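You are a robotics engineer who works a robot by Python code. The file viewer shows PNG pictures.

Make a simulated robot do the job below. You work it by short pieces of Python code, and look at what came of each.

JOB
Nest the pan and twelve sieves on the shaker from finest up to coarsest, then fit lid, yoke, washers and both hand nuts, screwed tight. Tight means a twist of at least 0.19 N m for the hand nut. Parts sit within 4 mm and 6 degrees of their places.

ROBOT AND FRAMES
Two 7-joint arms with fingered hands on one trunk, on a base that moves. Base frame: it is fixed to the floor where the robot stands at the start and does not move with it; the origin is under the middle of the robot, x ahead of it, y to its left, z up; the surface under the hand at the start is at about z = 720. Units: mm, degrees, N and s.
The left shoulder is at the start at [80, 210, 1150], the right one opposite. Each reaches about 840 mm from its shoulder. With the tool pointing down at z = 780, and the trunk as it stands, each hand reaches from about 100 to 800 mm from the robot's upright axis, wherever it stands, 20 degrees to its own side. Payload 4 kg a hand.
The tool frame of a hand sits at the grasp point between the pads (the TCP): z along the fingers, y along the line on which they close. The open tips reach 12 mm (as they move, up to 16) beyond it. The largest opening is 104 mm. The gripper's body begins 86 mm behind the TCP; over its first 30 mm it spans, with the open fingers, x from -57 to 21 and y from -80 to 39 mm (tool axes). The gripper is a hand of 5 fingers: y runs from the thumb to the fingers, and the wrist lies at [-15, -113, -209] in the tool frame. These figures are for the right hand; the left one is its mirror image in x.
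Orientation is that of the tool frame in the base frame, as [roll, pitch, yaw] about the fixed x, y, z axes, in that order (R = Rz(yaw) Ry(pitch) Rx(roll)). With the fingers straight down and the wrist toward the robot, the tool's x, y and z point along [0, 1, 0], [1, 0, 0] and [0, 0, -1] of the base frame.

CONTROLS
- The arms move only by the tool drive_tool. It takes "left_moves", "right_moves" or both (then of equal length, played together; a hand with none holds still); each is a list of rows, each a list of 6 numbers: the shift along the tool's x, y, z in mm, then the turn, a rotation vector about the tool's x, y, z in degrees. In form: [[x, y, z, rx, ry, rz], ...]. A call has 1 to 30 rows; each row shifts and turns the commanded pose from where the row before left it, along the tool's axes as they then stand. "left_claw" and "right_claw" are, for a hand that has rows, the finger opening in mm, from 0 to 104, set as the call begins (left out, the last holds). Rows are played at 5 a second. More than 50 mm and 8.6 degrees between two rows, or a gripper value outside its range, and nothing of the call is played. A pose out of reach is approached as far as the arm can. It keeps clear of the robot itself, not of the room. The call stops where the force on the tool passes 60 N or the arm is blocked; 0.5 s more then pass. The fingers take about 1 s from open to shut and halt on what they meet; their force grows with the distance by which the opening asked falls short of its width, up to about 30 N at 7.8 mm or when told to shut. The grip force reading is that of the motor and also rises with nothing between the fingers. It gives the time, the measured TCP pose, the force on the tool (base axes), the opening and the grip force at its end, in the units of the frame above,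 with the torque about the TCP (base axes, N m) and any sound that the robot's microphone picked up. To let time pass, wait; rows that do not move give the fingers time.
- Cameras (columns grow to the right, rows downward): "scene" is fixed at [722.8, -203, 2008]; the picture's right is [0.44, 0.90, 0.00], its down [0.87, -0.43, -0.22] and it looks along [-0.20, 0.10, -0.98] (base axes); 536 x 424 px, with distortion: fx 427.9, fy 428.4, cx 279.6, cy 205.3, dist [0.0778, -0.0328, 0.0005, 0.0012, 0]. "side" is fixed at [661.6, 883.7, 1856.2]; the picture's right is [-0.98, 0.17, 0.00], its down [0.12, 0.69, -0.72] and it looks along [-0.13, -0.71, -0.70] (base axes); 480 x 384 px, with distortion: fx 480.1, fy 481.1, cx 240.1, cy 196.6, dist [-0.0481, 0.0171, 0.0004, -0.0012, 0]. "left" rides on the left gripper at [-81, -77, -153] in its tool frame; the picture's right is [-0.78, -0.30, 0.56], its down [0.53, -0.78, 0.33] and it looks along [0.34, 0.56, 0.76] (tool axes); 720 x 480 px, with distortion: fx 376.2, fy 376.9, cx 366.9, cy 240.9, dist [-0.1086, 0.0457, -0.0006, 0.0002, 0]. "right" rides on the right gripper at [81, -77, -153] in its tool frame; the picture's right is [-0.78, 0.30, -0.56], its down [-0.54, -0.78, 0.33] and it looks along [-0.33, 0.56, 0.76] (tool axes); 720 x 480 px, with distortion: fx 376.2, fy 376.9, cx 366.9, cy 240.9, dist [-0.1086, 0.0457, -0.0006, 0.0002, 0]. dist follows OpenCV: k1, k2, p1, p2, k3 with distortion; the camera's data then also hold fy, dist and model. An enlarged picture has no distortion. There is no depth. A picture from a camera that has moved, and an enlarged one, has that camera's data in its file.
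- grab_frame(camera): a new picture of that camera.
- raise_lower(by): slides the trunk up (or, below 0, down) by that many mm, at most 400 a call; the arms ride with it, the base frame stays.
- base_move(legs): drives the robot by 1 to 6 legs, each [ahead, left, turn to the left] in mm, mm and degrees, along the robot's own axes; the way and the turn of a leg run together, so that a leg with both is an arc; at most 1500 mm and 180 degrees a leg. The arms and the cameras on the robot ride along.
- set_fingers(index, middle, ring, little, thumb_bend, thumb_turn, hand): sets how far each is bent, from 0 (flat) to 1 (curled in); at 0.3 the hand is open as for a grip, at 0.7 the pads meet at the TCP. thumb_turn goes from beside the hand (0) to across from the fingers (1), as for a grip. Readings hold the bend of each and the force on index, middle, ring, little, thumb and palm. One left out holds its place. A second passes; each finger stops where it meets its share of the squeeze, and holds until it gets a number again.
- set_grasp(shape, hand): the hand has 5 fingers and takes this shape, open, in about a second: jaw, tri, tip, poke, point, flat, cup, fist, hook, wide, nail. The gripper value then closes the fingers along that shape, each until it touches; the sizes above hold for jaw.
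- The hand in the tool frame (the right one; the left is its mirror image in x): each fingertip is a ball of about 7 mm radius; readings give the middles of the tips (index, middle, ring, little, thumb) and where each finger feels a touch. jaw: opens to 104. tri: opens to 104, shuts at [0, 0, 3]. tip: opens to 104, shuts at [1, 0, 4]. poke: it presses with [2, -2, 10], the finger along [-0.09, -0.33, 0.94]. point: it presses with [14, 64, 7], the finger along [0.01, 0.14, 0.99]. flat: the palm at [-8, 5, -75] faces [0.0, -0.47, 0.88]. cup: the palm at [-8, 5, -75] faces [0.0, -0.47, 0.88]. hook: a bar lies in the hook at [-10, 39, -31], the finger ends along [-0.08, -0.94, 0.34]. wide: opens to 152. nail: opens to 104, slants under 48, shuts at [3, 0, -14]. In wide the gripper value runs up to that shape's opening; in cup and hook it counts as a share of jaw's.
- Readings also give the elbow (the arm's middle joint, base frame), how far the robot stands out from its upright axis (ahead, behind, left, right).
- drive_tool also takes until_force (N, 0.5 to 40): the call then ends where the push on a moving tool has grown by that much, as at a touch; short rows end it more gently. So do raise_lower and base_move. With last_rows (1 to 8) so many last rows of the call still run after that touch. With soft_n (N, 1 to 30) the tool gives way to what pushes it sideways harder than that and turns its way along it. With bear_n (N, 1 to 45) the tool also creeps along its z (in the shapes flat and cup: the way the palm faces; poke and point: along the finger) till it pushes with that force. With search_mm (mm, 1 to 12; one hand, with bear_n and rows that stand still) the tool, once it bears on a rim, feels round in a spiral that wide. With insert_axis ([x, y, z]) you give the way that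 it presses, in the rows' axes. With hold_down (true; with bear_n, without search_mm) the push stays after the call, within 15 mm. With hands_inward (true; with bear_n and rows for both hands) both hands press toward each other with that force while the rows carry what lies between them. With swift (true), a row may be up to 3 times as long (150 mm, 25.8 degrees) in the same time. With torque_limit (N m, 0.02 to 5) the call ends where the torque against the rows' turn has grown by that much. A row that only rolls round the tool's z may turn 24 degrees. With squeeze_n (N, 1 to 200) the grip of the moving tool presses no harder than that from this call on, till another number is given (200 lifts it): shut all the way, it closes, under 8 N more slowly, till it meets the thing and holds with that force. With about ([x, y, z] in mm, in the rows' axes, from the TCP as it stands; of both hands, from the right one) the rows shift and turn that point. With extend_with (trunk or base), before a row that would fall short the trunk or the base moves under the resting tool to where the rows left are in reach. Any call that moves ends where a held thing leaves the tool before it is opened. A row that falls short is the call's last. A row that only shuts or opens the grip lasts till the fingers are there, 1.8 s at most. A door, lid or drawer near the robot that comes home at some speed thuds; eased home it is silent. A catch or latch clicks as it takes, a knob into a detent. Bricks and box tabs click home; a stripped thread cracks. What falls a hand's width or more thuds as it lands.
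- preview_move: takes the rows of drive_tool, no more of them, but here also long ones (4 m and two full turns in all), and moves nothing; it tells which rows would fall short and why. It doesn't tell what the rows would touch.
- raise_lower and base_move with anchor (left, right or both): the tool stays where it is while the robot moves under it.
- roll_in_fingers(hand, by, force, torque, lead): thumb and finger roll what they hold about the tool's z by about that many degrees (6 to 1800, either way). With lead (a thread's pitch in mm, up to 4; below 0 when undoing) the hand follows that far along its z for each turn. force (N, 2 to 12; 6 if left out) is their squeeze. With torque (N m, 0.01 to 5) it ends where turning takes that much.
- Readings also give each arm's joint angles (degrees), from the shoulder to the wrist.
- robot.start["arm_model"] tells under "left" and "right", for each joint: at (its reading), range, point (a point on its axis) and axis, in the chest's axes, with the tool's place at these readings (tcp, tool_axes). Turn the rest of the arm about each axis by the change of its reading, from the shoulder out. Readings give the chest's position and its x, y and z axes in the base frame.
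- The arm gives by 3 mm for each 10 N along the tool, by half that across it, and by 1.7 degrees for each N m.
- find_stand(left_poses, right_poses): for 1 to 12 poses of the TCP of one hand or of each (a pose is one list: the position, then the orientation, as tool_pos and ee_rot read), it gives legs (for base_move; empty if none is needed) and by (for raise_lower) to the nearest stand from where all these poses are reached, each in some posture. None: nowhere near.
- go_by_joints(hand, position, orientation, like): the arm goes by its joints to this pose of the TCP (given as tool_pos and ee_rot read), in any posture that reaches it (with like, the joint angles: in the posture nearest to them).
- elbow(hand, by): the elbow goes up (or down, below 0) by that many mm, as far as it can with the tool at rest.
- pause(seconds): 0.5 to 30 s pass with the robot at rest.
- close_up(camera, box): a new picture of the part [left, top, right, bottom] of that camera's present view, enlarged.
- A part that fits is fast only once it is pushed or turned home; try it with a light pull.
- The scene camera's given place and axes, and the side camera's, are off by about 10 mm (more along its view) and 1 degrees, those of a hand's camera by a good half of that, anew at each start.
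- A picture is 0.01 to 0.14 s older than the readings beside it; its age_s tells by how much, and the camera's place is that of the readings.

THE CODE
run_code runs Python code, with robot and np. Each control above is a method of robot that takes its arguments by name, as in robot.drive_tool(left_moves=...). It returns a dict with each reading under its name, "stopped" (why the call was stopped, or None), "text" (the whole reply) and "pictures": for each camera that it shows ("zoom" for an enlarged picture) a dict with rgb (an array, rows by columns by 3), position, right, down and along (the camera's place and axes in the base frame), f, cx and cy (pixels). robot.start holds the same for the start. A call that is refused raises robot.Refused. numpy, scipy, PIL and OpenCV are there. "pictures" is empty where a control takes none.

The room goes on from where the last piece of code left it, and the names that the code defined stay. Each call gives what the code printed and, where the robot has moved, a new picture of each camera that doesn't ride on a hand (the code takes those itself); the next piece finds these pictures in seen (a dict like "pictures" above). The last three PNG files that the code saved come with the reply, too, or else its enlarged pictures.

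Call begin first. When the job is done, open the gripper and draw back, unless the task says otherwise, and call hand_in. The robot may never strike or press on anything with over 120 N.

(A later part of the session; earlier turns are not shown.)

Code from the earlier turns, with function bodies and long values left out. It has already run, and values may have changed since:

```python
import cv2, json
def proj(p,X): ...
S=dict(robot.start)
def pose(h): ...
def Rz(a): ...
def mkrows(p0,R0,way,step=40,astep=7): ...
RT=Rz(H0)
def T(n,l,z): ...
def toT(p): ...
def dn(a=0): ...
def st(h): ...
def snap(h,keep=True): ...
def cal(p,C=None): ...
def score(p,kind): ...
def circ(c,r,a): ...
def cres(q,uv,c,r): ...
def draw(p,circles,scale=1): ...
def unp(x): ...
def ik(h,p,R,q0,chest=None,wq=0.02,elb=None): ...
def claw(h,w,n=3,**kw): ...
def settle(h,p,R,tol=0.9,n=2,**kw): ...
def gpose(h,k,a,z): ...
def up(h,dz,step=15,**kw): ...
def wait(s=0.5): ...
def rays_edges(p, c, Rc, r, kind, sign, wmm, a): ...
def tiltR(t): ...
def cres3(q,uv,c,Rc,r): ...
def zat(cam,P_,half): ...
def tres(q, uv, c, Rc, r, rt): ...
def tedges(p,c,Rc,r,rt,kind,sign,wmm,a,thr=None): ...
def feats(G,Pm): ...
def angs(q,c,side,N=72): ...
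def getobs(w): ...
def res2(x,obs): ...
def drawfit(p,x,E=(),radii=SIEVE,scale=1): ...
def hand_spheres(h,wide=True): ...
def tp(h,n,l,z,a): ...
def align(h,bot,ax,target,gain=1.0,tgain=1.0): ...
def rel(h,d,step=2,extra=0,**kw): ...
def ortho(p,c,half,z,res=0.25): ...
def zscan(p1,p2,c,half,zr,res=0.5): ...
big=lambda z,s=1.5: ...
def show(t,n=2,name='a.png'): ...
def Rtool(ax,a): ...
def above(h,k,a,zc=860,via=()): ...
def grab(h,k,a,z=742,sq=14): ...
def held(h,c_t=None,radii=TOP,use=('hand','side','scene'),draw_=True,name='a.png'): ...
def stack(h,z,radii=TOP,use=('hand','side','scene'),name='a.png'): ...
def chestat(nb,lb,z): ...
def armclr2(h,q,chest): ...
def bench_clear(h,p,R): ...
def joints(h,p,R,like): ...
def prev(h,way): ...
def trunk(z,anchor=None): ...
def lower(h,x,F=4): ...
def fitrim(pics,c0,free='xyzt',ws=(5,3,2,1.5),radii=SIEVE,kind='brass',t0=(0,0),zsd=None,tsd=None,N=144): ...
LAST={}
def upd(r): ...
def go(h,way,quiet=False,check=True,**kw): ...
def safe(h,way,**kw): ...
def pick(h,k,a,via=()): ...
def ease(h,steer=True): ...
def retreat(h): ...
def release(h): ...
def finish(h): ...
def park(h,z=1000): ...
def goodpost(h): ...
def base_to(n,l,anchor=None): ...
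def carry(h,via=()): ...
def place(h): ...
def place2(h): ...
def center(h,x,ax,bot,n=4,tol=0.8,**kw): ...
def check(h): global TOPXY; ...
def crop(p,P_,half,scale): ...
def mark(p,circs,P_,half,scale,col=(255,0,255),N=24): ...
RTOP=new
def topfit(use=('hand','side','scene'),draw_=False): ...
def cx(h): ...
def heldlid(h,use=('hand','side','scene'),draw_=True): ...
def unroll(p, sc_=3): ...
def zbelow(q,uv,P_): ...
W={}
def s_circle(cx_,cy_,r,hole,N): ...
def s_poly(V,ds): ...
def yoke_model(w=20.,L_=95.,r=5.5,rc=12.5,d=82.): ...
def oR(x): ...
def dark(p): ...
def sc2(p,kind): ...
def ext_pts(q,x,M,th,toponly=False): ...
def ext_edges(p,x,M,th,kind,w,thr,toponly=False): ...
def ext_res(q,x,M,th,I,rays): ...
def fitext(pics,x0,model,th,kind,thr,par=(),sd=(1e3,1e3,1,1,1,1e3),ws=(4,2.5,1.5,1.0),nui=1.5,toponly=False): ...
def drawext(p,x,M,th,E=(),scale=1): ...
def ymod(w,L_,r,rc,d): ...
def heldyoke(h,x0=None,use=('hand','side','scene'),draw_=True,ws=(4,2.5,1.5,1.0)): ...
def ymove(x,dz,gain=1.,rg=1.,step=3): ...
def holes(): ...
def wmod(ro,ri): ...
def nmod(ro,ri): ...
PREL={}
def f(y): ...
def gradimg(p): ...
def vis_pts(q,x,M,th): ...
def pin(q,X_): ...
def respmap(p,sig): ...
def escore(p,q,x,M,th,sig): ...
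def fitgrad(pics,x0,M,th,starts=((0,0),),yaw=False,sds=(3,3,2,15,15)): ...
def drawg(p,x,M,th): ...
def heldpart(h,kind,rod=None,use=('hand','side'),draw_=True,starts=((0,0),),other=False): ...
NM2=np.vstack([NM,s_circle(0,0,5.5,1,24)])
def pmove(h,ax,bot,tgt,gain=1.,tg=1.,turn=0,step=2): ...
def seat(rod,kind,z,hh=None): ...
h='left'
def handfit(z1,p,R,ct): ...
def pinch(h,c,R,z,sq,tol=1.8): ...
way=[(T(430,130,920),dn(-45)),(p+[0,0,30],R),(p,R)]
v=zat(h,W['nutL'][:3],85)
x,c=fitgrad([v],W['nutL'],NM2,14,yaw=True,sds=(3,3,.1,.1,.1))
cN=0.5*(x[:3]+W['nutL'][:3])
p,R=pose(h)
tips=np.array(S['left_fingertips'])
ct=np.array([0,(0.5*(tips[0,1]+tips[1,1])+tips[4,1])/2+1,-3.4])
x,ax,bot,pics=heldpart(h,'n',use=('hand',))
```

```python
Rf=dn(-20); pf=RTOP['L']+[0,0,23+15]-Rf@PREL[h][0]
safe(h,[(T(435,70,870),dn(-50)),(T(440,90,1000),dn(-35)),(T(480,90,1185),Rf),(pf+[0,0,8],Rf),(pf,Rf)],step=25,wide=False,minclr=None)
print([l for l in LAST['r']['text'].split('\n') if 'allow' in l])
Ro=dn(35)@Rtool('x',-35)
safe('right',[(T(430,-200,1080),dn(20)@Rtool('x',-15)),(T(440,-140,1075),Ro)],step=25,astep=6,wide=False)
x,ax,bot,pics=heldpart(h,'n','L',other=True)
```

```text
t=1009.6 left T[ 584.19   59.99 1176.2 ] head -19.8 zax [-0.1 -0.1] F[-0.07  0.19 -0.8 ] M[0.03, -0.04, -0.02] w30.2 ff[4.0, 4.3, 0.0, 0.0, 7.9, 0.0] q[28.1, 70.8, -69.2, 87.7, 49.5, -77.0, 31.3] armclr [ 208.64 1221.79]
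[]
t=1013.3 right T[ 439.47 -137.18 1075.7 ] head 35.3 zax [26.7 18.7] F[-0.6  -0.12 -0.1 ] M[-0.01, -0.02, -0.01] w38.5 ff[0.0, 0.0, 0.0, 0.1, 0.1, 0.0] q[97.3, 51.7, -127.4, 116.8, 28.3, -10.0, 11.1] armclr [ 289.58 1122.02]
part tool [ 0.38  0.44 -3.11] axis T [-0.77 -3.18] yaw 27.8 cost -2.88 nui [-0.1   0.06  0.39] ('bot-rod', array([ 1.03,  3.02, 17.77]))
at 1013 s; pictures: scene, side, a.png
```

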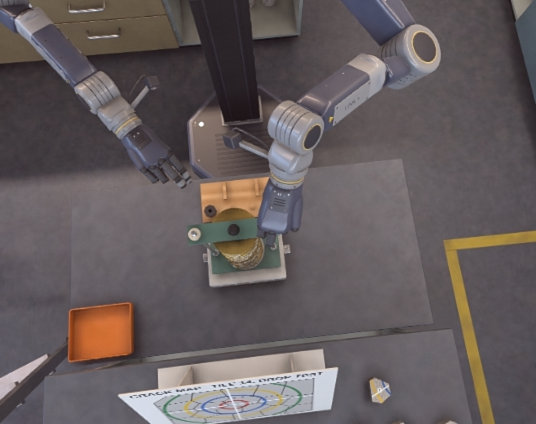

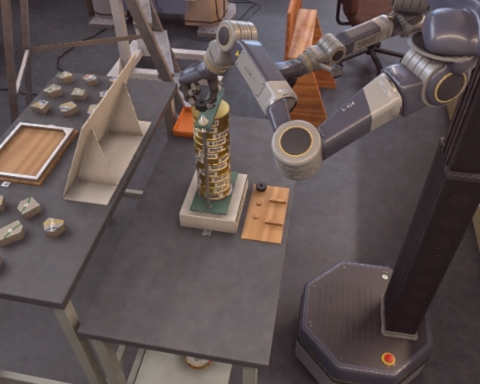

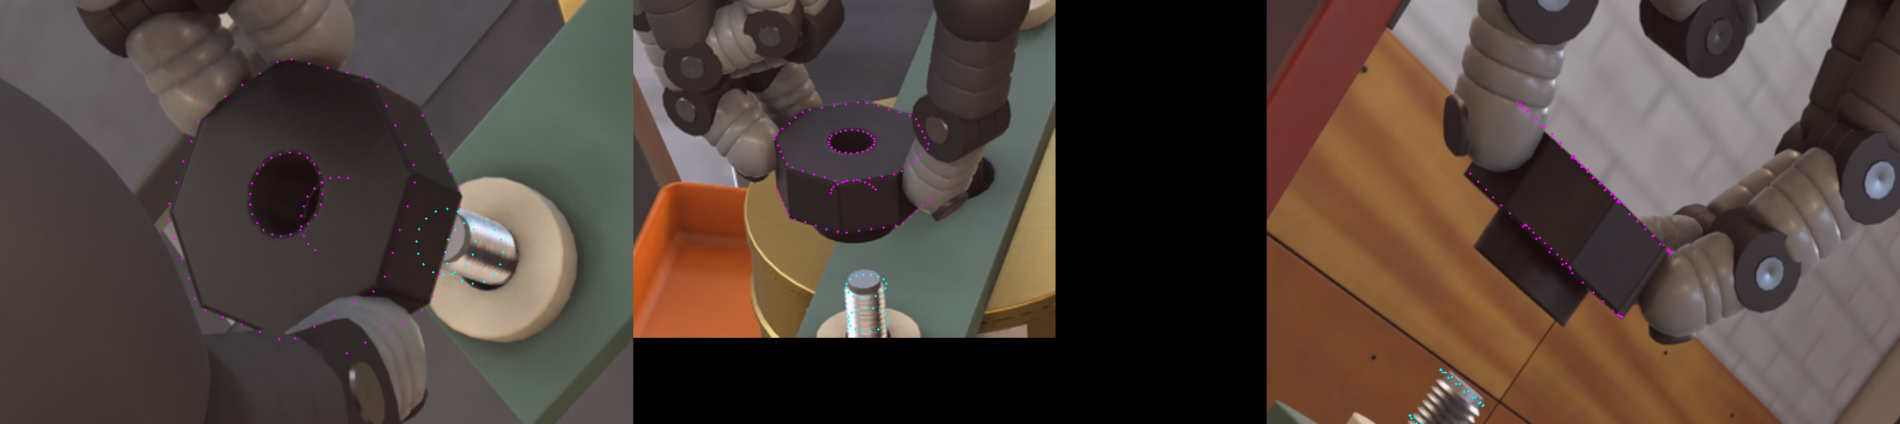

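```python
def upright(p,rod,sc_=7,z0=1110,z1=1185,half=32):
    q=cal(p); c=RTOP[rod]*[1,1,0]; d=(c-q['position'])*[1,1,0]; d/=np.linalg.norm(d); e=np.array([d[1],-d[0],0])
    zz=np.arange(z1,z0,-1/sc_); ss=np.arange(-half,half,1/sc_); Z,Sx=np.meshgrid(zz,ss,indexing='ij')
    uv=proj(q,c+Sx.ravel()[:,None]*e+Z.ravel()[:,None]*[0,0,1]).reshape(Z.shape+(2,)).astype(np.float32)
    I=cv2.remap(p['rgb'],uv[...,0],uv[...,1],cv2.INTER_CUBIC)
    I=(255*(I/255.)**0.7).astype(np.uint8)
    for s in(-11,-5,5,11): I[::8,int(round((s+half)*sc_))]=(255,0,255)
    for z in range(z0+10-z0%10,z1,10): I[int((z1-z)*sc_),:12]=(0,255,0); cv2.putText(I,str(z),(14,int((z1-z)*sc_)+4),0,0.4,(0,255,0),1)
    return I
def obs(rod,h,name='b.png',save_=True):
    o='left' if h=='right' else 'right'; c=RTOP[rod]+[0,0,8]
    ims=[upright(zat(o,c,70),rod),upright(zat('side',c,20),rod)]
    if save_: show(ims,2,name)
    return ims
pmove(h,ax,bot,RTOP['L']+[0,0,7],tg=0.9); x,ax,bot,pics=heldpart(h,'n','L',other=True,draw_=False)
pmove(h,ax,bot,RTOP['L']+[0,0,3],gain=0.8,tg=0.6,step=1); x,ax,bot,pics=heldpart(h,'n','L',other=True)
obs('L',h); print(st(h))
```

```text
part tool [ 0.81 -0.9  -2.42] axis T [-1.34 -0.56] yaw 25.6 cost -2.45 nui [-1.14 -0.34  0.87] ('bot-rod', array([ 0.17, -1.33,  6.61]))
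part tool [-0.15 -1.24 -3.65] axis T [-0.81 -0.49] yaw 27.9 cost -2.56 nui [-1.77 -0.12  0.84] ('bot-rod', array([-0.06,  0.07,  3.58]))
t=1018.1 left T[ 584.95   58.24 1160.5 ] head -20.0 zax [-1.1 -3.1] F[-0.05  0.41  0.7 ] M[-0.03, -0.02, 0.01] w31.4 ff[4.4, 3.7, 0.0, 0.1, 7.7, 0.1] q[29.2, 67.9, -68.8, 87.0, 50.2, -74.4, 30.2] armclr [ 195.7  1207.74]
at 1018 s; pictures: scene, side, a.png, b.png
```

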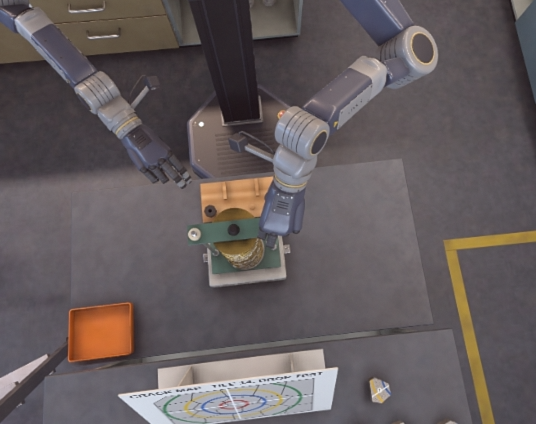

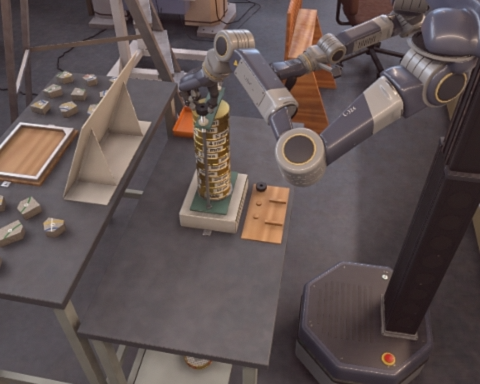

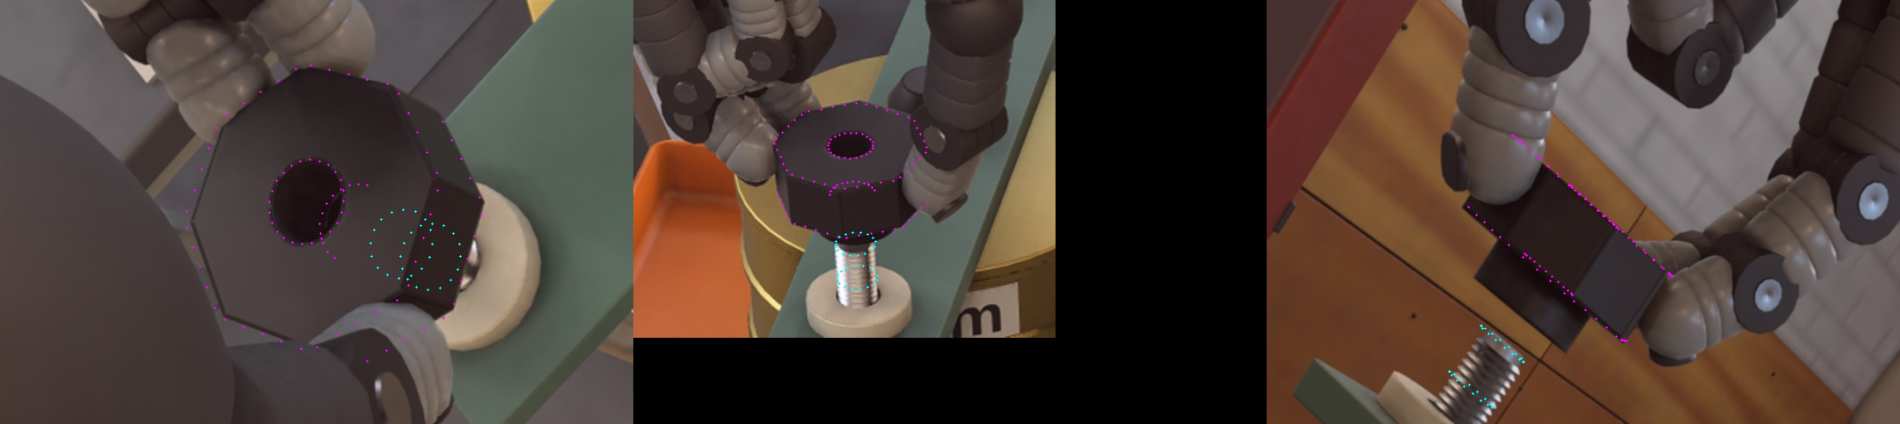

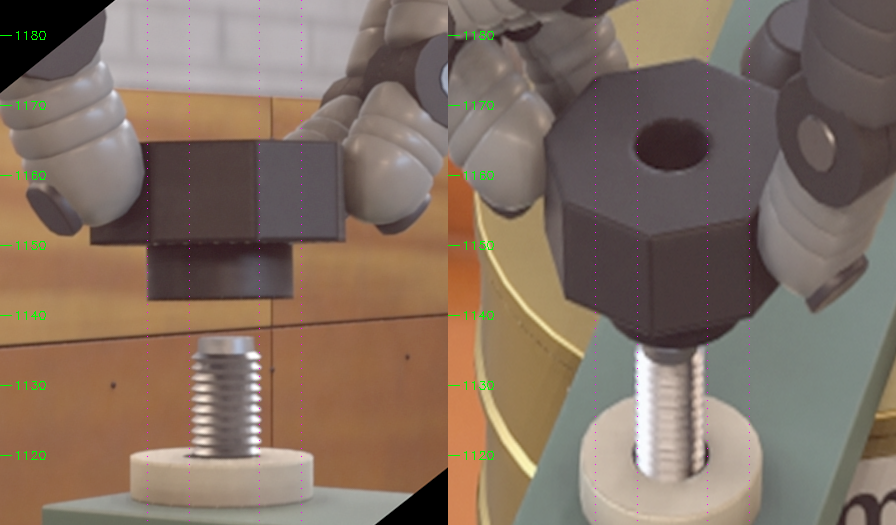

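```python
rel(h,T(0.25,-0.55,-3),step=1,extra=1); wait(); i1=obs('L',h,save_=False)
z0=pose(h)[0][2]; r=rel(h,[0,0,-14],step=0.7,until_force=2.5); wait(); print(z0-pose(h)[0][2],st(h),S['left_mean force'])
i2=obs('L',h,save_=False); show(i1+i2,4)
print([l for l in r['text'].split('\n') if 'allow' in l])
```

```text
STOPPED: stopped in row 20 (left hand): the force on the tool changed by as much as was asked; the commanded pose now lies on the row's line, as far along as the tool got
10.700000000000045 t=1024.8 left T[ 583.68   55.63 1145.7 ] head -20.0 zax [-1.1 -3.1] F[-0.41  0.81 -0.5 ] M[0.03, 0.0, 0.02] w29.5 ff[3.3, 3.9, 0.0, 0.0, 6.9, 0.0] q[29.2, 66.0, -69.8, 86.6, 48.6, -73.0, 30.1] armclr [ 181.61 1198.97] [0.08, 0.82, 0.25]
["left joints allow a turn about the tool's z of: [110.0, -130.0]"]
at 1025 s; pictures: scene, side, a.png
```

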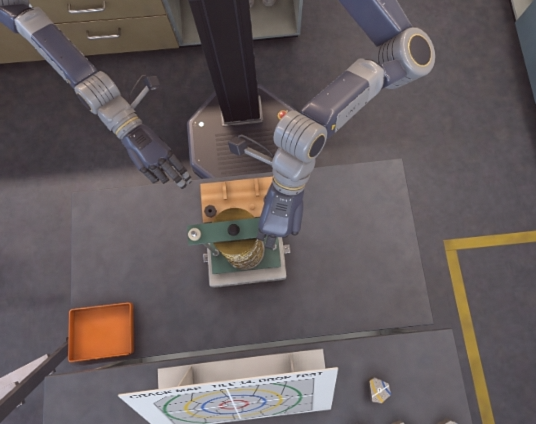

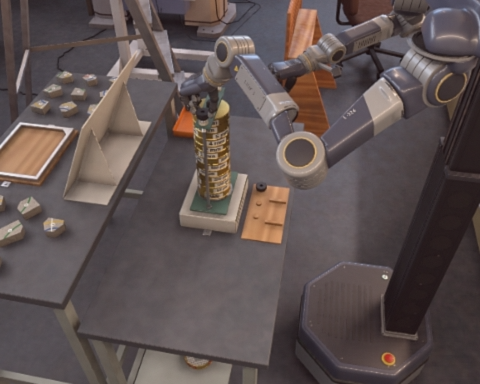

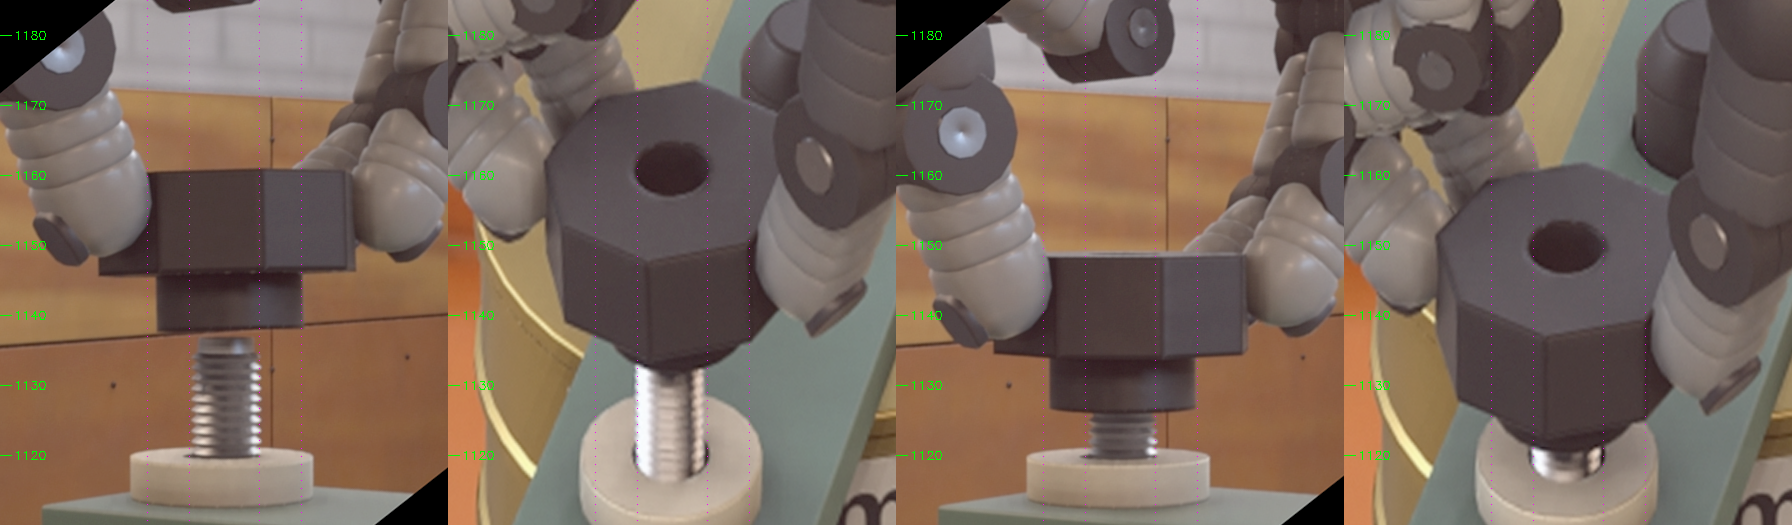

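```python
def turnrows(h,rod,deg,dz=0,step=7.5):
    p,R=pose(h); c=RTOP[rod]*[1,1,0]; n=int(np.ceil(abs(deg)/step)); way=[]
    for i in range(1,n+1):
        dR=Rz(-deg*i/n); way.append((c+dR@(p-c)+[0,0,dz*i/n],dR@R))
    return mkrows(p,R,way,50,8.5)
r=upd(robot.drive_tool(left_moves=turnrows(h,'L',90,step=5),bear_n=3,torque_limit=0.25)); wait(); print(st(h),S['left_mean force'])
i2=obs('L',h)
```

```text
t=1029.4 left T[ 582.53   59.58 1144.7 ] head -109.6 zax [-3.7  1. ] F[-1.64  0.67  2.8 ] M[0.0, 0.0, 0.02] w30.1 ff[3.7, 5.8, 0.0, 0.1, 8.1, 0.0] q[9.9, 77.3, -57.8, 33.2, 93.8, -98.8, -85.8] armclr [ 173.07 1250.37] [-1.41, -0.33, 1.82]
at 1029 s; pictures: scene, side, b.png
```

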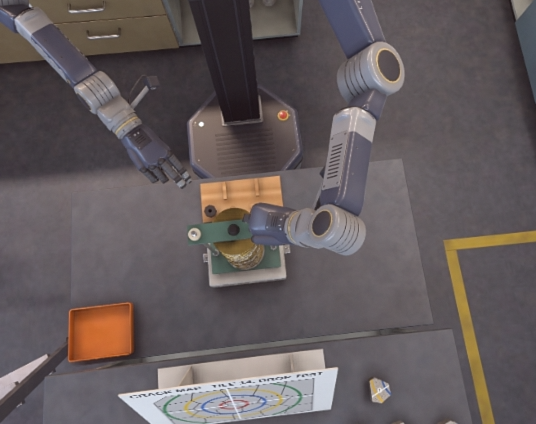

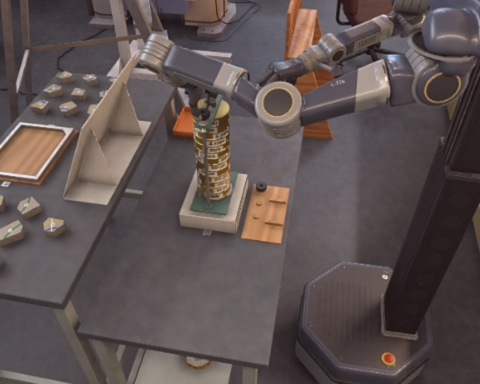

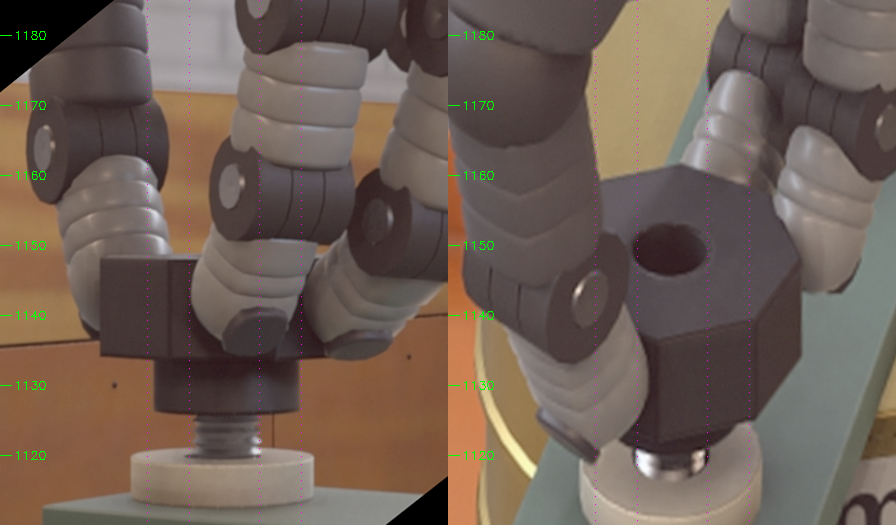

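```python
def heading(h):
    Rt=RT.T@pose(h)[1]; return np.degrees(np.arctan2(Rt[1,1],Rt[0,1]))
def regrip(h,rod,a,ztop,sq=12):
    claw(h,52,n=4); a0=heading(h); c=np.r_[RTOP[rod][:2],ztop-3.3]
    n=max(1,int(np.ceil(abs(a-a0)/45)))
    r=go(h,[(c,dn(a0+(a-a0)*i/n)) for i in range(1,n+1)],astep=7.6,wide=False,minclr=None,quiet=True); assert not r['stopped']
    for i in range(3):
        e=c-pose(h)[0]
        if np.linalg.norm(e[:2])<1.5 and abs(e[2])<1.5: break
        rel(h,e*0.7,step=1,extra=2); wait(0.7)
    claw(h,0,n=6,squeeze_n=sq)
    print('  grip err',toT(pose(h)[0]-c),'w',S[h+'_gripper_width'],S[h+'_finger forces'],'F',toT(S[h+'_contact_force']))
def stroke(h,rod,deg,lim=0.15,step=6.5,bear=2):
    a0=heading(h); kw={'bear_n':bear} if bear else {}
    r=upd(robot.drive_tool(**{h+'_moves':turnrows(h,rod,deg,dz=-1.5*deg/360,step=step)},torque_limit=lim,**kw)); M=S[h+'_torque']; wait()
    d=(a0-heading(h))%360; print('  turned %.1f'%d,'M',M,S[h+'_torque'],'F',toT(S[h+'_mean force']),'z',pose(h)[0][2],S[h+'_finger forces']); return d,r['stopped']
NZ={'L':1148.6}
for i in range(2):
    regrip(h,'L',70,NZ['L']); d,stp=stroke(h,'L',180); NZ['L']-=1.5*d/360
    if stp: break
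obs('L',h);
```

```text
grip err [-0.23 -0.22 -1.1 ] w 29.5 [5.1, 5.9, 0.1, 0.0, 10.7, 0.1] F [0.34 0.23 0.1 ]
  turned 180.3 M [0.01, -0.03, 0.06] [0.0, -0.04, 0.03] F [ 1.88 -2.98  1.6 ] z 1144.8 [6.5, 8.0, 0.0, 0.0, 10.9, 0.1]
  grip err [-0.67 -0.49 -0.35] w 28.6 [4.4, 5.7, 0.1, 0.1, 10.0, 0.0] F [ 1.04 -0.79 -0.8 ]
  turned 180.4 M [-0.03, 0.07, 0.02] [-0.06, 0.08, 0.04] F [-3.47 -2.6   0.88] z 1144.7 [6.3, 7.2, 0.1, 0.0, 9.9, 0.0]
at 1063 s; pictures: scene, side, b.png
```

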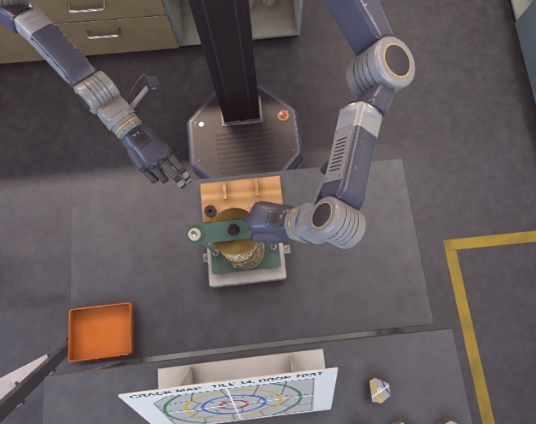

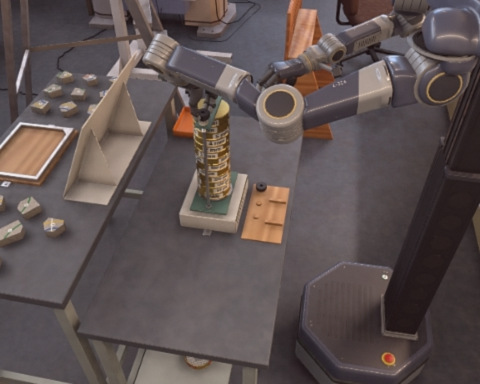

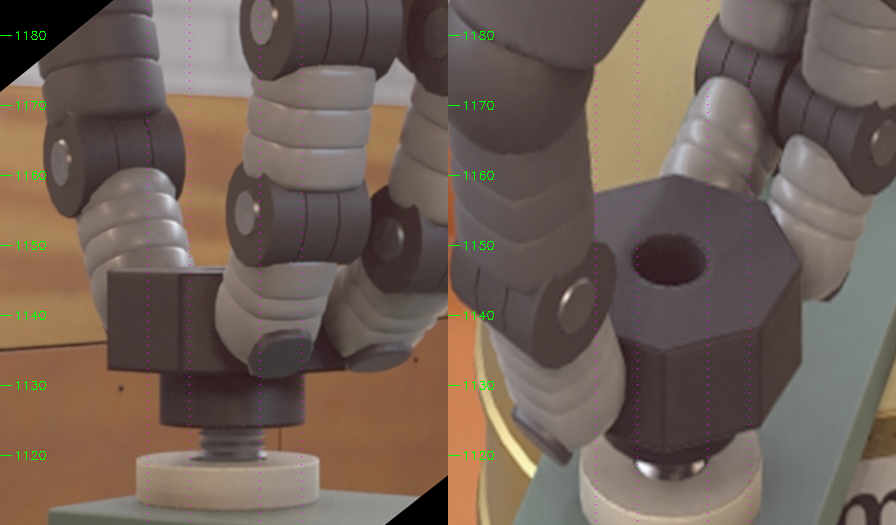

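```python
for i in range(5):
    regrip(h,'L',70,NZ['L']); d,stp=stroke(h,'L',180,lim=0.13); NZ['L']-=1.5*d/360
    if stp: break
obs('L',h);
```

```text
grip err [ 0.82  0.38 -1.7 ] w 27.9 [5.0, 6.9, 0.0, 0.0, 11.6, 0.0] F [ 0.84  0.32 -0.1 ]
  turned 180.0 M [-0.03, -0.01, 0.0] [-0.06, 0.01, 0.01] F [ 1.93 -1.02  1.7 ] z 1141.2 [5.0, 7.7, 0.1, 0.1, 11.5, 0.0]
  grip err [ 0.5   0.37 -0.95] w 27.9 [6.0, 5.5, 0.0, 0.1, 11.6, 0.0] F [ 1.11 -0.97  0.3 ]
  turned 179.9 M [0.01, -0.02, 0.0] [0.04, -0.02, 0.02] F [-1.78 -1.06  1.4 ] z 1140.9 [7.1, 6.7, 0.0, 0.1, 11.5, 0.0]
  grip err [ 0.04  0.2  -0.8 ] w 31.2 [4.8, 3.6, 0.1, 0.1, 6.9, 0.0] F [1.99 0.1  0.5 ]
  turned 179.8 M [0.01, 0.0, 0.03] [-0.02, 0.01, 0.0] F [-1.65 -2.05  0.98] z 1140.1 [6.9, 6.2, 0.0, 0.0, 10.5, 0.1]
  grip err [0.05 0.74 0.95] w 29.9 [2.5, 4.6, 0.1, 0.0, 7.3, 0.0] F [-1.11  0.12 -0.7 ]
  turned 179.8 M [-0.01, 0.02, 0.03] [0.0, -0.01, 0.04] F [-1.48  1.18  1.12] z 1140.7 [3.0, 5.3, 0.0, 0.1, 8.5, 0.0]
  grip err [ 0.37 -0.42  0.3 ] w 30.8 [4.5, 4.7, 0.0, 0.1, 11.0, 0.0] F [ 2.01 -2.24 -0.9 ]
  turned 179.9 M [0.0, -0.01, 0.0] [-0.02, 0.0, 0.02] F [ 3.84 -1.99  1.36] z 1138.5 [4.2, 7.0, 0.0, 0.1, 9.5, 0.1]
at 1152 s; pictures: scene, side, b.png
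```

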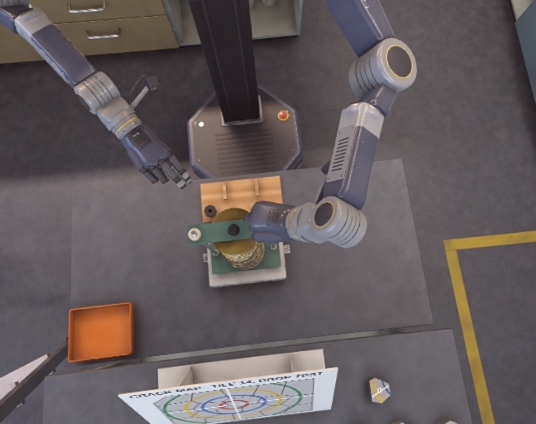

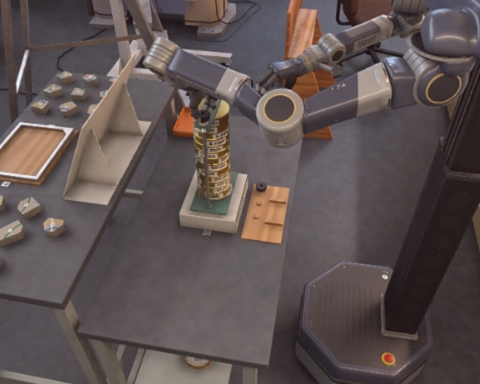

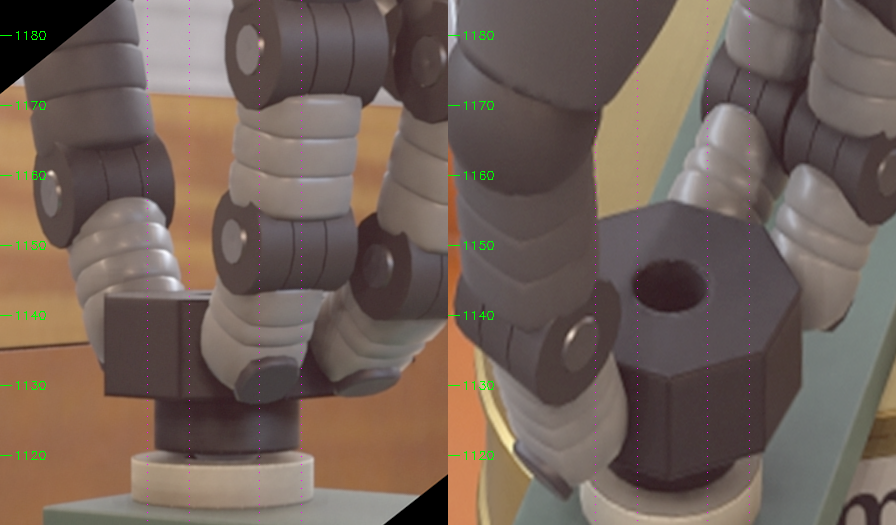

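```python
claw('left',52,n=4); p,R=pose('left')
go('left',[(p+[0,0,45],R),(p+[0,0,50],dn(-65)),(T(520,130,1190),dn(-30)),(T(440,300,1150),dn(-15))],step=20,wide=False,minclr=None)
h='right'
safe(h,[(T(430,-200,1050),dn(30))],step=25,astep=6,wide=False)
claw(h,48,n=4)
R=dn(68.9); p=np.r_[W['nutR'][:2],800]
way=[(T(430,-180,920),dn(50)),(p+[0,0,30],R),(p,R)]
print(prev(h,way+[(p-[0,0,55],R)]))
safe(h,way,step=25,wide=False)
go(h,[(p-[0,0,25],R)],step=8,wide=False,until_force=4)
v=zat(h,W['nutR'][:3],85); x,c=fitgrad([v],W['nutR'],NM2,14,yaw=True,sds=(3,3,.1,.1,.1)); print(toT(x[:3]-W['nutR'][:3]),x[5],c,toT(pose(h)[0]-x[:3]))
show([drawg(v,x,NM2,14),snap(h,False)],2)
```

```text
t=1160.7 left T[ 440.33  301.4  1150.3 ] head -15.1 zax [-0.1  0. ] F[0.02 0.22 0.5 ] M[0.02, -0.02, 0.0] w51.7 ff[0.2, 0.0, 0.1, 0.0, 0.0, 0.0] q[85.9, 61.9, -77.0, 114.6, 64.6, -75.3, 5.4] armclr [ 375.67 1179.05]
t=1163.0 right T[ 429.74 -199.11 1048.9 ] head 30.0 zax [-0.1  0.1] F[-0.69  0.7  -0.3 ] M[-0.01, -0.02, 0.03] w38.5 ff[0.0, 0.0, 0.0, 0.0, 0.0, 0.0] q[74.8, 67.0, -107.8, 115.9, 48.9, -50.0, 21.2] armclr [ 253.08 1196.7 ]
every row is in reach
t=1168.3 right T[ 448.59 -121.6   802.6 ] head 69.2 zax [ 0.1 -0.1] F[-0.32 -0.01 -0.6 ] M[-0.01, 0.02, 0.02] w45.4 ff[0.1, 0.0, 0.1, 0.1, 0.1, 0.0] q[45.0, 46.4, -114.5, 59.6, 100.5, -27.2, -68.2] armclr [141.34 951.23]
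t=1170.5 right T[ 445.01 -121.44  774.3 ] head 68.7 zax [0.  0.1] F[-1.03 -0.39 -0.9 ] M[-0.01, 0.02, 0.0] w45.4 ff[0.0, 0.1, 0.1, 0.0, 0.0, 0.0] q[42.9, 41.1, -109.6, 52.4, 102.7, -28.2, -76.4] armclr [142.56 922.89]
[-2.01  0.11 -0.03] -21.773327321849663 -0.9683809698227371 [ 0.02 -0.96 24.63]
at 1171 s; pictures: scene, side, a.png
```

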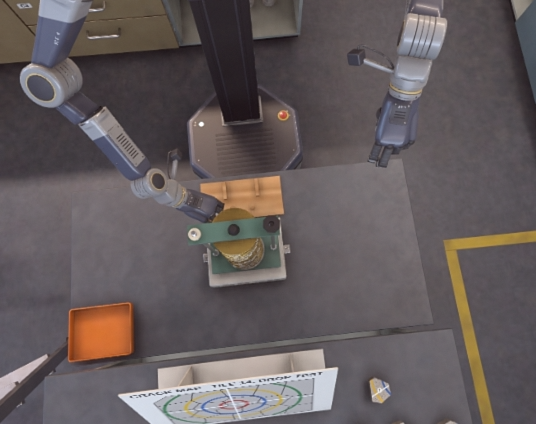

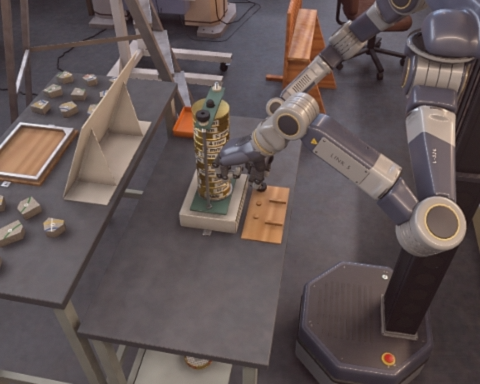

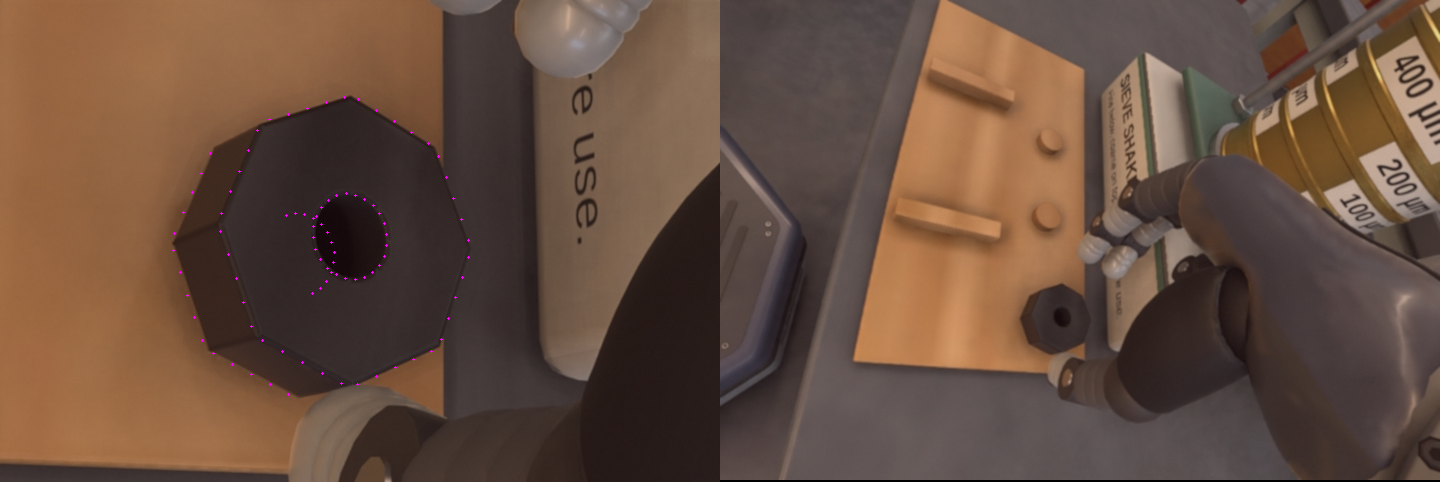

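```python
cN=0.5*(x[:3]+W['nutR'][:3])
pinch(h,cN,R,746.8,12)
p,R=pose(h); tips=np.array(S['right_fingertips']); ct=np.array([0,(0.5*(tips[0,1]+tips[1,1])+tips[4,1])/2+1,-3.0])
PREL[h]=[ct,dn(68.9).T@RT@Rz(-21.1)]
x,ax,bot,pics=heldpart(h,'n',use=('hand',),draw_=False)
assert S['right_finger forces'][4]>4
Rf=dn(20); pf=RTOP['R']+[0,0,23+15]-Rf@PREL[h][0]
safe(h,[(T(435,-130,870),dn(55)),(T(440,-140,1000),dn(35)),(T(480,-140,1190),Rf),(pf+[0,0,8],Rf),(pf,Rf)],step=25,wide=False,minclr=None)
Ro=dn(-35)@Rtool('x',-35)
safe('left',[(T(430,170,1080),dn(-20)@Rtool('x',-15)),(T(440,95,1075),Ro)],step=25,astep=6,wide=False)
x,ax,bot,pics=heldpart(h,'n','R',other=True)
```

```text
err [-1.04 -1.03 -0.7 ]
t=1176.6 right T[ 444.95 -121.57  746.1 ] head 69.2 zax [0. 0.] F[-0.6  -0.12 -1.6 ] M[-0.02, 0.01, 0.04] w30.5 ff[5.9, 5.4, 0.1, 0.0, 11.4, 0.1] q[37.9, 37.3, -103.5, 43.2, 108.0, -29.6, -86.8] armclr [141.56 895.44] [[8.8, 18.6, 3.5], [-6.7, 19.2, 3.5], None, None, [0.3, -15.9, 2.5]] [[8.5, 23.0, 4.0], [-8.9, 22.4, 4.4], [-25.3, -6.8, -64.4], [-36.9, -6.5, -70.0], [0.2, -22.0, 3.1]]
[6.5, 5.3, 0.0, 0.0, 11.5, 0.0] 29.7 [-0.19, -0.09, -0.22]
part tool [-1.21  2.2  -2.13] axis T [1.59 0.93] yaw -23.1 cost -0.92 nui [-0. -0. -0.] 
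t=1185.7 right T[ 582.66 -104.68 1174.8 ] head 20.0 zax [-0.1 -0. ] F[ 0.27 -0.43 -0.2 ] M[-0.02, 0.02, -0.02] w29.3 ff[6.3, 5.5, 0.1, 0.1, 11.4, 0.1] q[33.9, 76.1, -75.9, 89.8, 55.5, -72.3, 33.5] armclr [ 205.5  1245.85]
t=1188.8 left T[ 438.82   94.14 1074.9 ] head -35.3 zax [ 26.9 -18.9] F[ 0.36  0.46 -0.6 ] M[-0.01, 0.01, -0.02] w51.7 ff[0.0, 0.0, 0.1, 0.1, 0.0, 0.0] q[97.1, 47.1, -127.3, 117.1, 26.2, -13.2, 9.9] armclr [ 293.37 1119.29]
part tool [-0.4   0.59 -1.47] axis T [-1.08  1.8 ] yaw -71.2 cost -2.70 nui [ 0.75  0.44 -0.35] ('bot-rod', array([ 0.18, -0.95, 15.6 ]))
at 1189 s; pictures: scene, side, a.png
```

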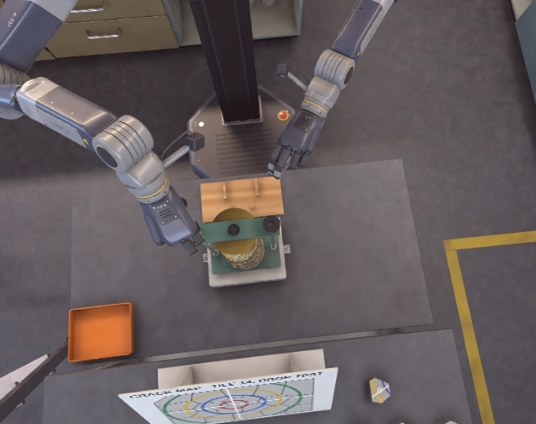

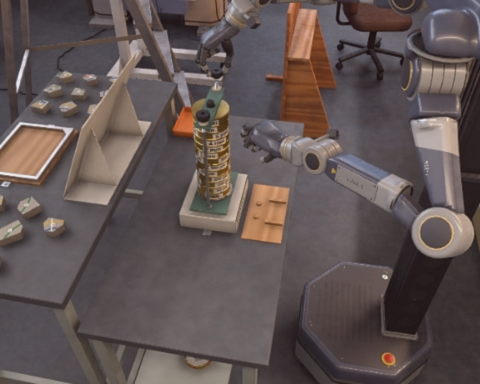

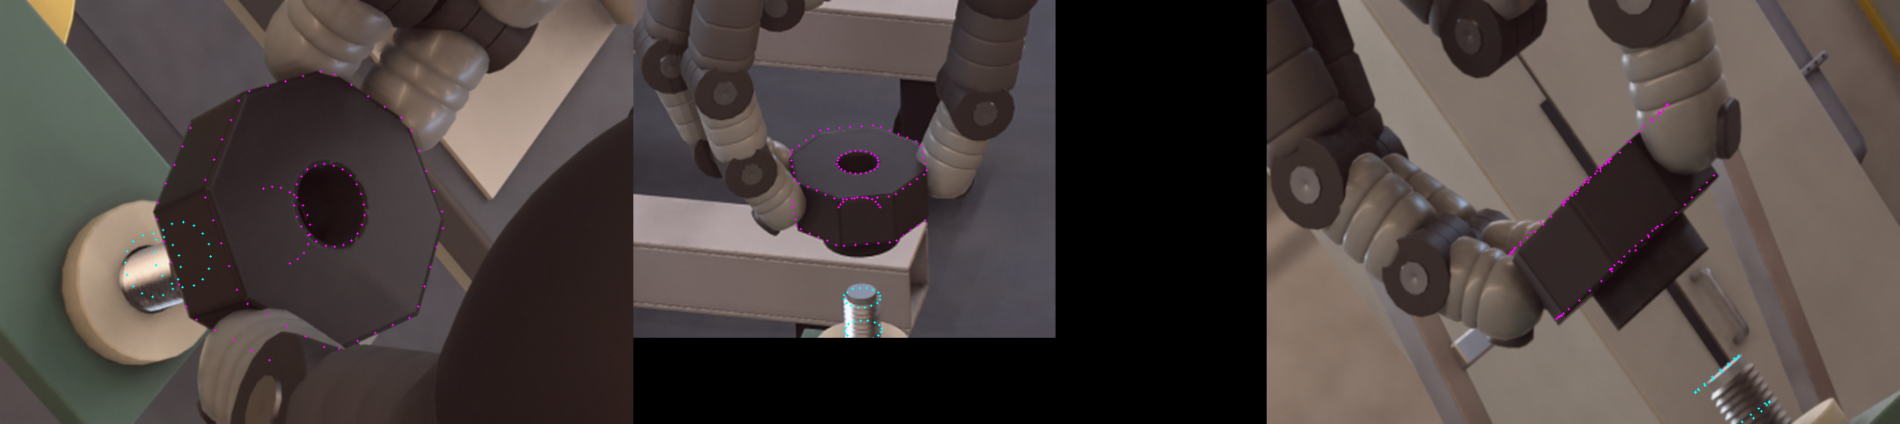

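```python
pmove(h,ax,bot,RTOP['R']+[0,0,6],tg=0.8); x,ax,bot,pics=heldpart(h,'n','R',other=True,draw_=False)
pmove(h,ax,bot,RTOP['R']+[0,0,1.5],gain=0.7,tg=0.5,step=1); x,ax,bot,pics=heldpart(h,'n','R',other=True,draw_=False)
obs('R',h); print(st(h))
```

```text
part tool [-0.1   0.55 -2.38] axis T [-0.06  1.18] yaw -71.5 cost -2.79 nui [ 0.49  0.89 -1.13] ('bot-rod', array([-1.27,  0.87,  6.7 ]))
part tool [-1.66  0.68 -3.56] axis T [ 0.18 -0.06] yaw -72.3 cost -2.70 nui [ 1.79  0.45 -0.77] ('bot-rod', array([-0.75, -0.56,  1.02]))
t=1194.1 right T[ 581.78 -104.05 1158.2 ] head 20.0 zax [-0.6  1.8] F[-0.65  0.61 -0.5 ] M[0.03, -0.01, 0.02] w29.3 ff[6.0, 5.7, 0.0, 0.1, 11.1, 0.1] q[34.9, 73.5, -76.4, 89.3, 55.1, -70.1, 32.6] armclr [ 193.08 1234.24]
at 1194 s; pictures: scene, side, b.png
```

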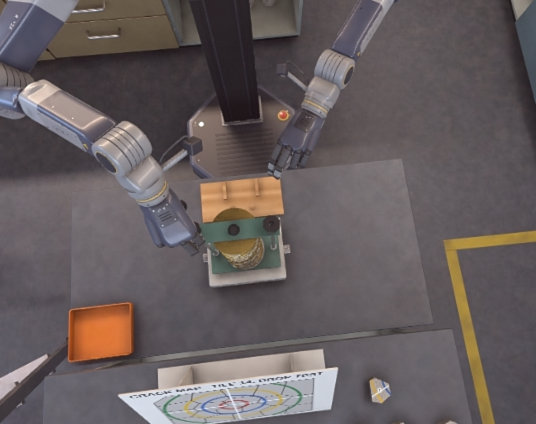

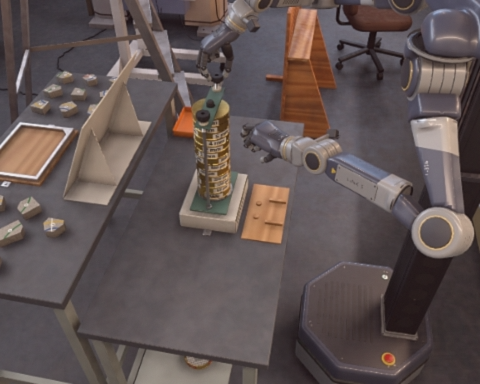

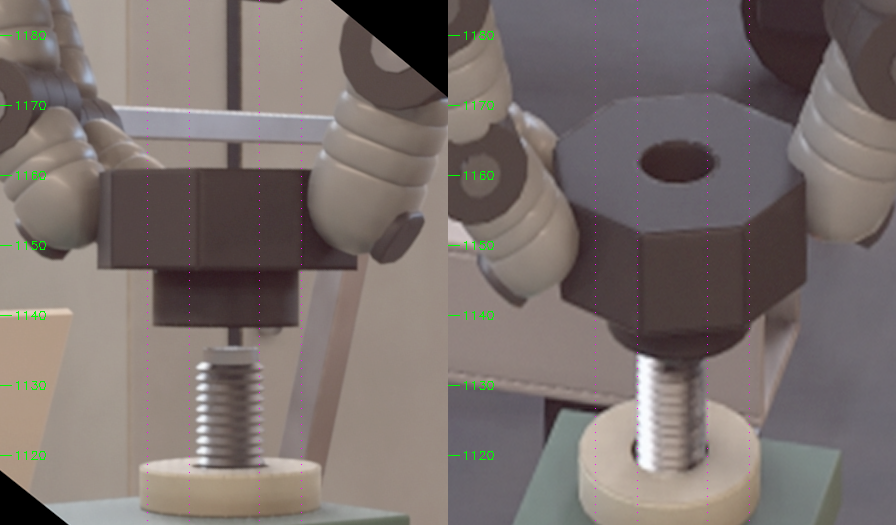

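```python
rel(h,T(1.2,-1.3,-1.5),step=0.7,extra=2); wait(0.7); obs('R',h); print(st(h))
```

```text
t=1196.1 right T[ 583.82 -105.21 1157.3 ] head 20.0 zax [-0.6  1.8] F[ 0.26 -0.12  0.5 ] M[-0.01, 0.01, 0.03] w29.3 ff[6.0, 5.6, 0.1, 0.0, 11.1, 0.1] q[34.8, 73.3, -76.4, 88.9, 55.0, -69.8, 32.3] armclr [ 191.12 1233.24]
at 1196 s; pictures: scene, side, b.png
```

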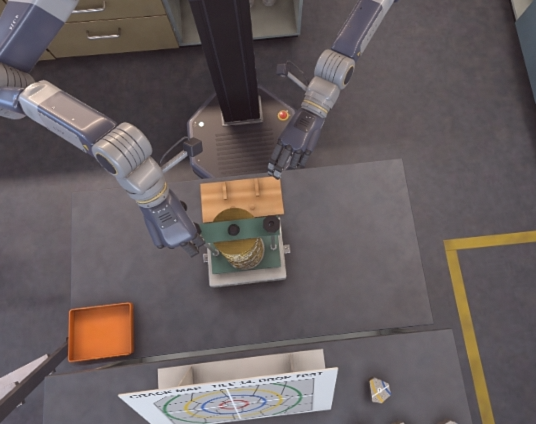

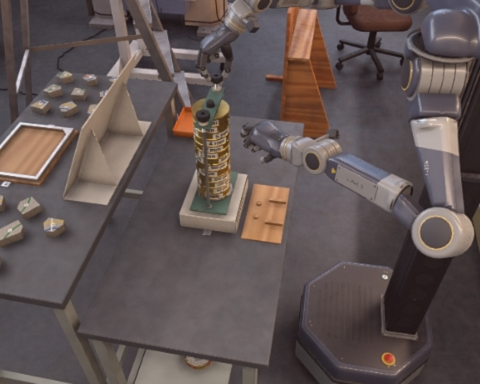

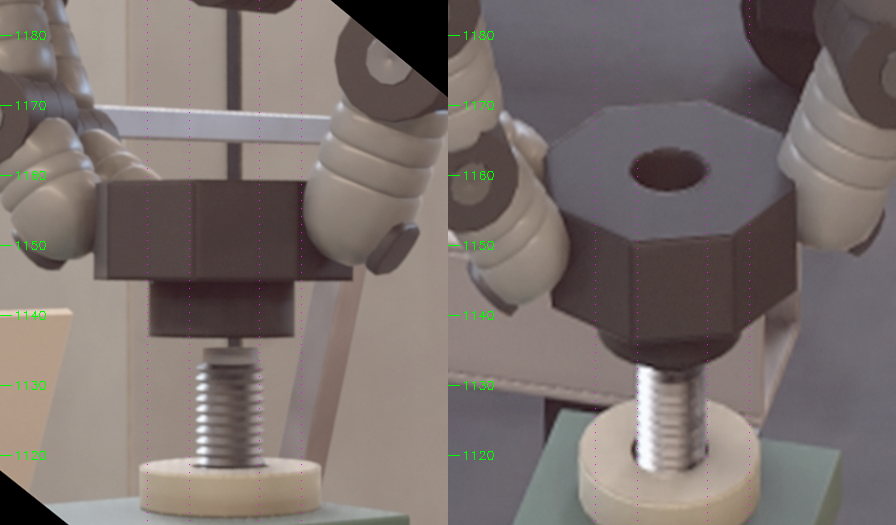

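```python
rel(h,T(0,-1.1,-0.7),step=0.6,extra=2); wait(0.7); i1=obs('R',h,save_=False)
z0=pose(h)[0][2]; r=rel(h,[0,0,-15],step=0.7,until_force=2.5); wait(); print(z0-pose(h)[0][2],st(h),S['right_mean force'])
i2=obs('R',h,save_=False); show(i1+i2,4)
print([l for l in r['text'].split('\n') if 'allow' in l])
```

```text
STOPPED: stopped in row 16 (right hand): the force on the tool changed by as much as was asked; the commanded pose now lies on the row's line, as far along as the tool got
11.399999999999864 t=1202.0 right T[ 584.73 -105.08 1145.7 ] head 20.0 zax [-0.6  1.8] F[-0.02 -0.22 -0.9 ] M[-0.03, -0.02, -0.03] w27.6 ff[5.6, 5.6, 0.0, 0.1, 11.4, 0.0] q[35.3, 72.7, -78.0, 88.8, 54.5, -68.2, 32.6] armclr [ 181.87 1230.86] [-0.73, -0.18, -0.17]
["right joints allow a turn about the tool's z of: [140.0, -120.0]"]
at 1202 s; pictures: scene, side, a.png
```

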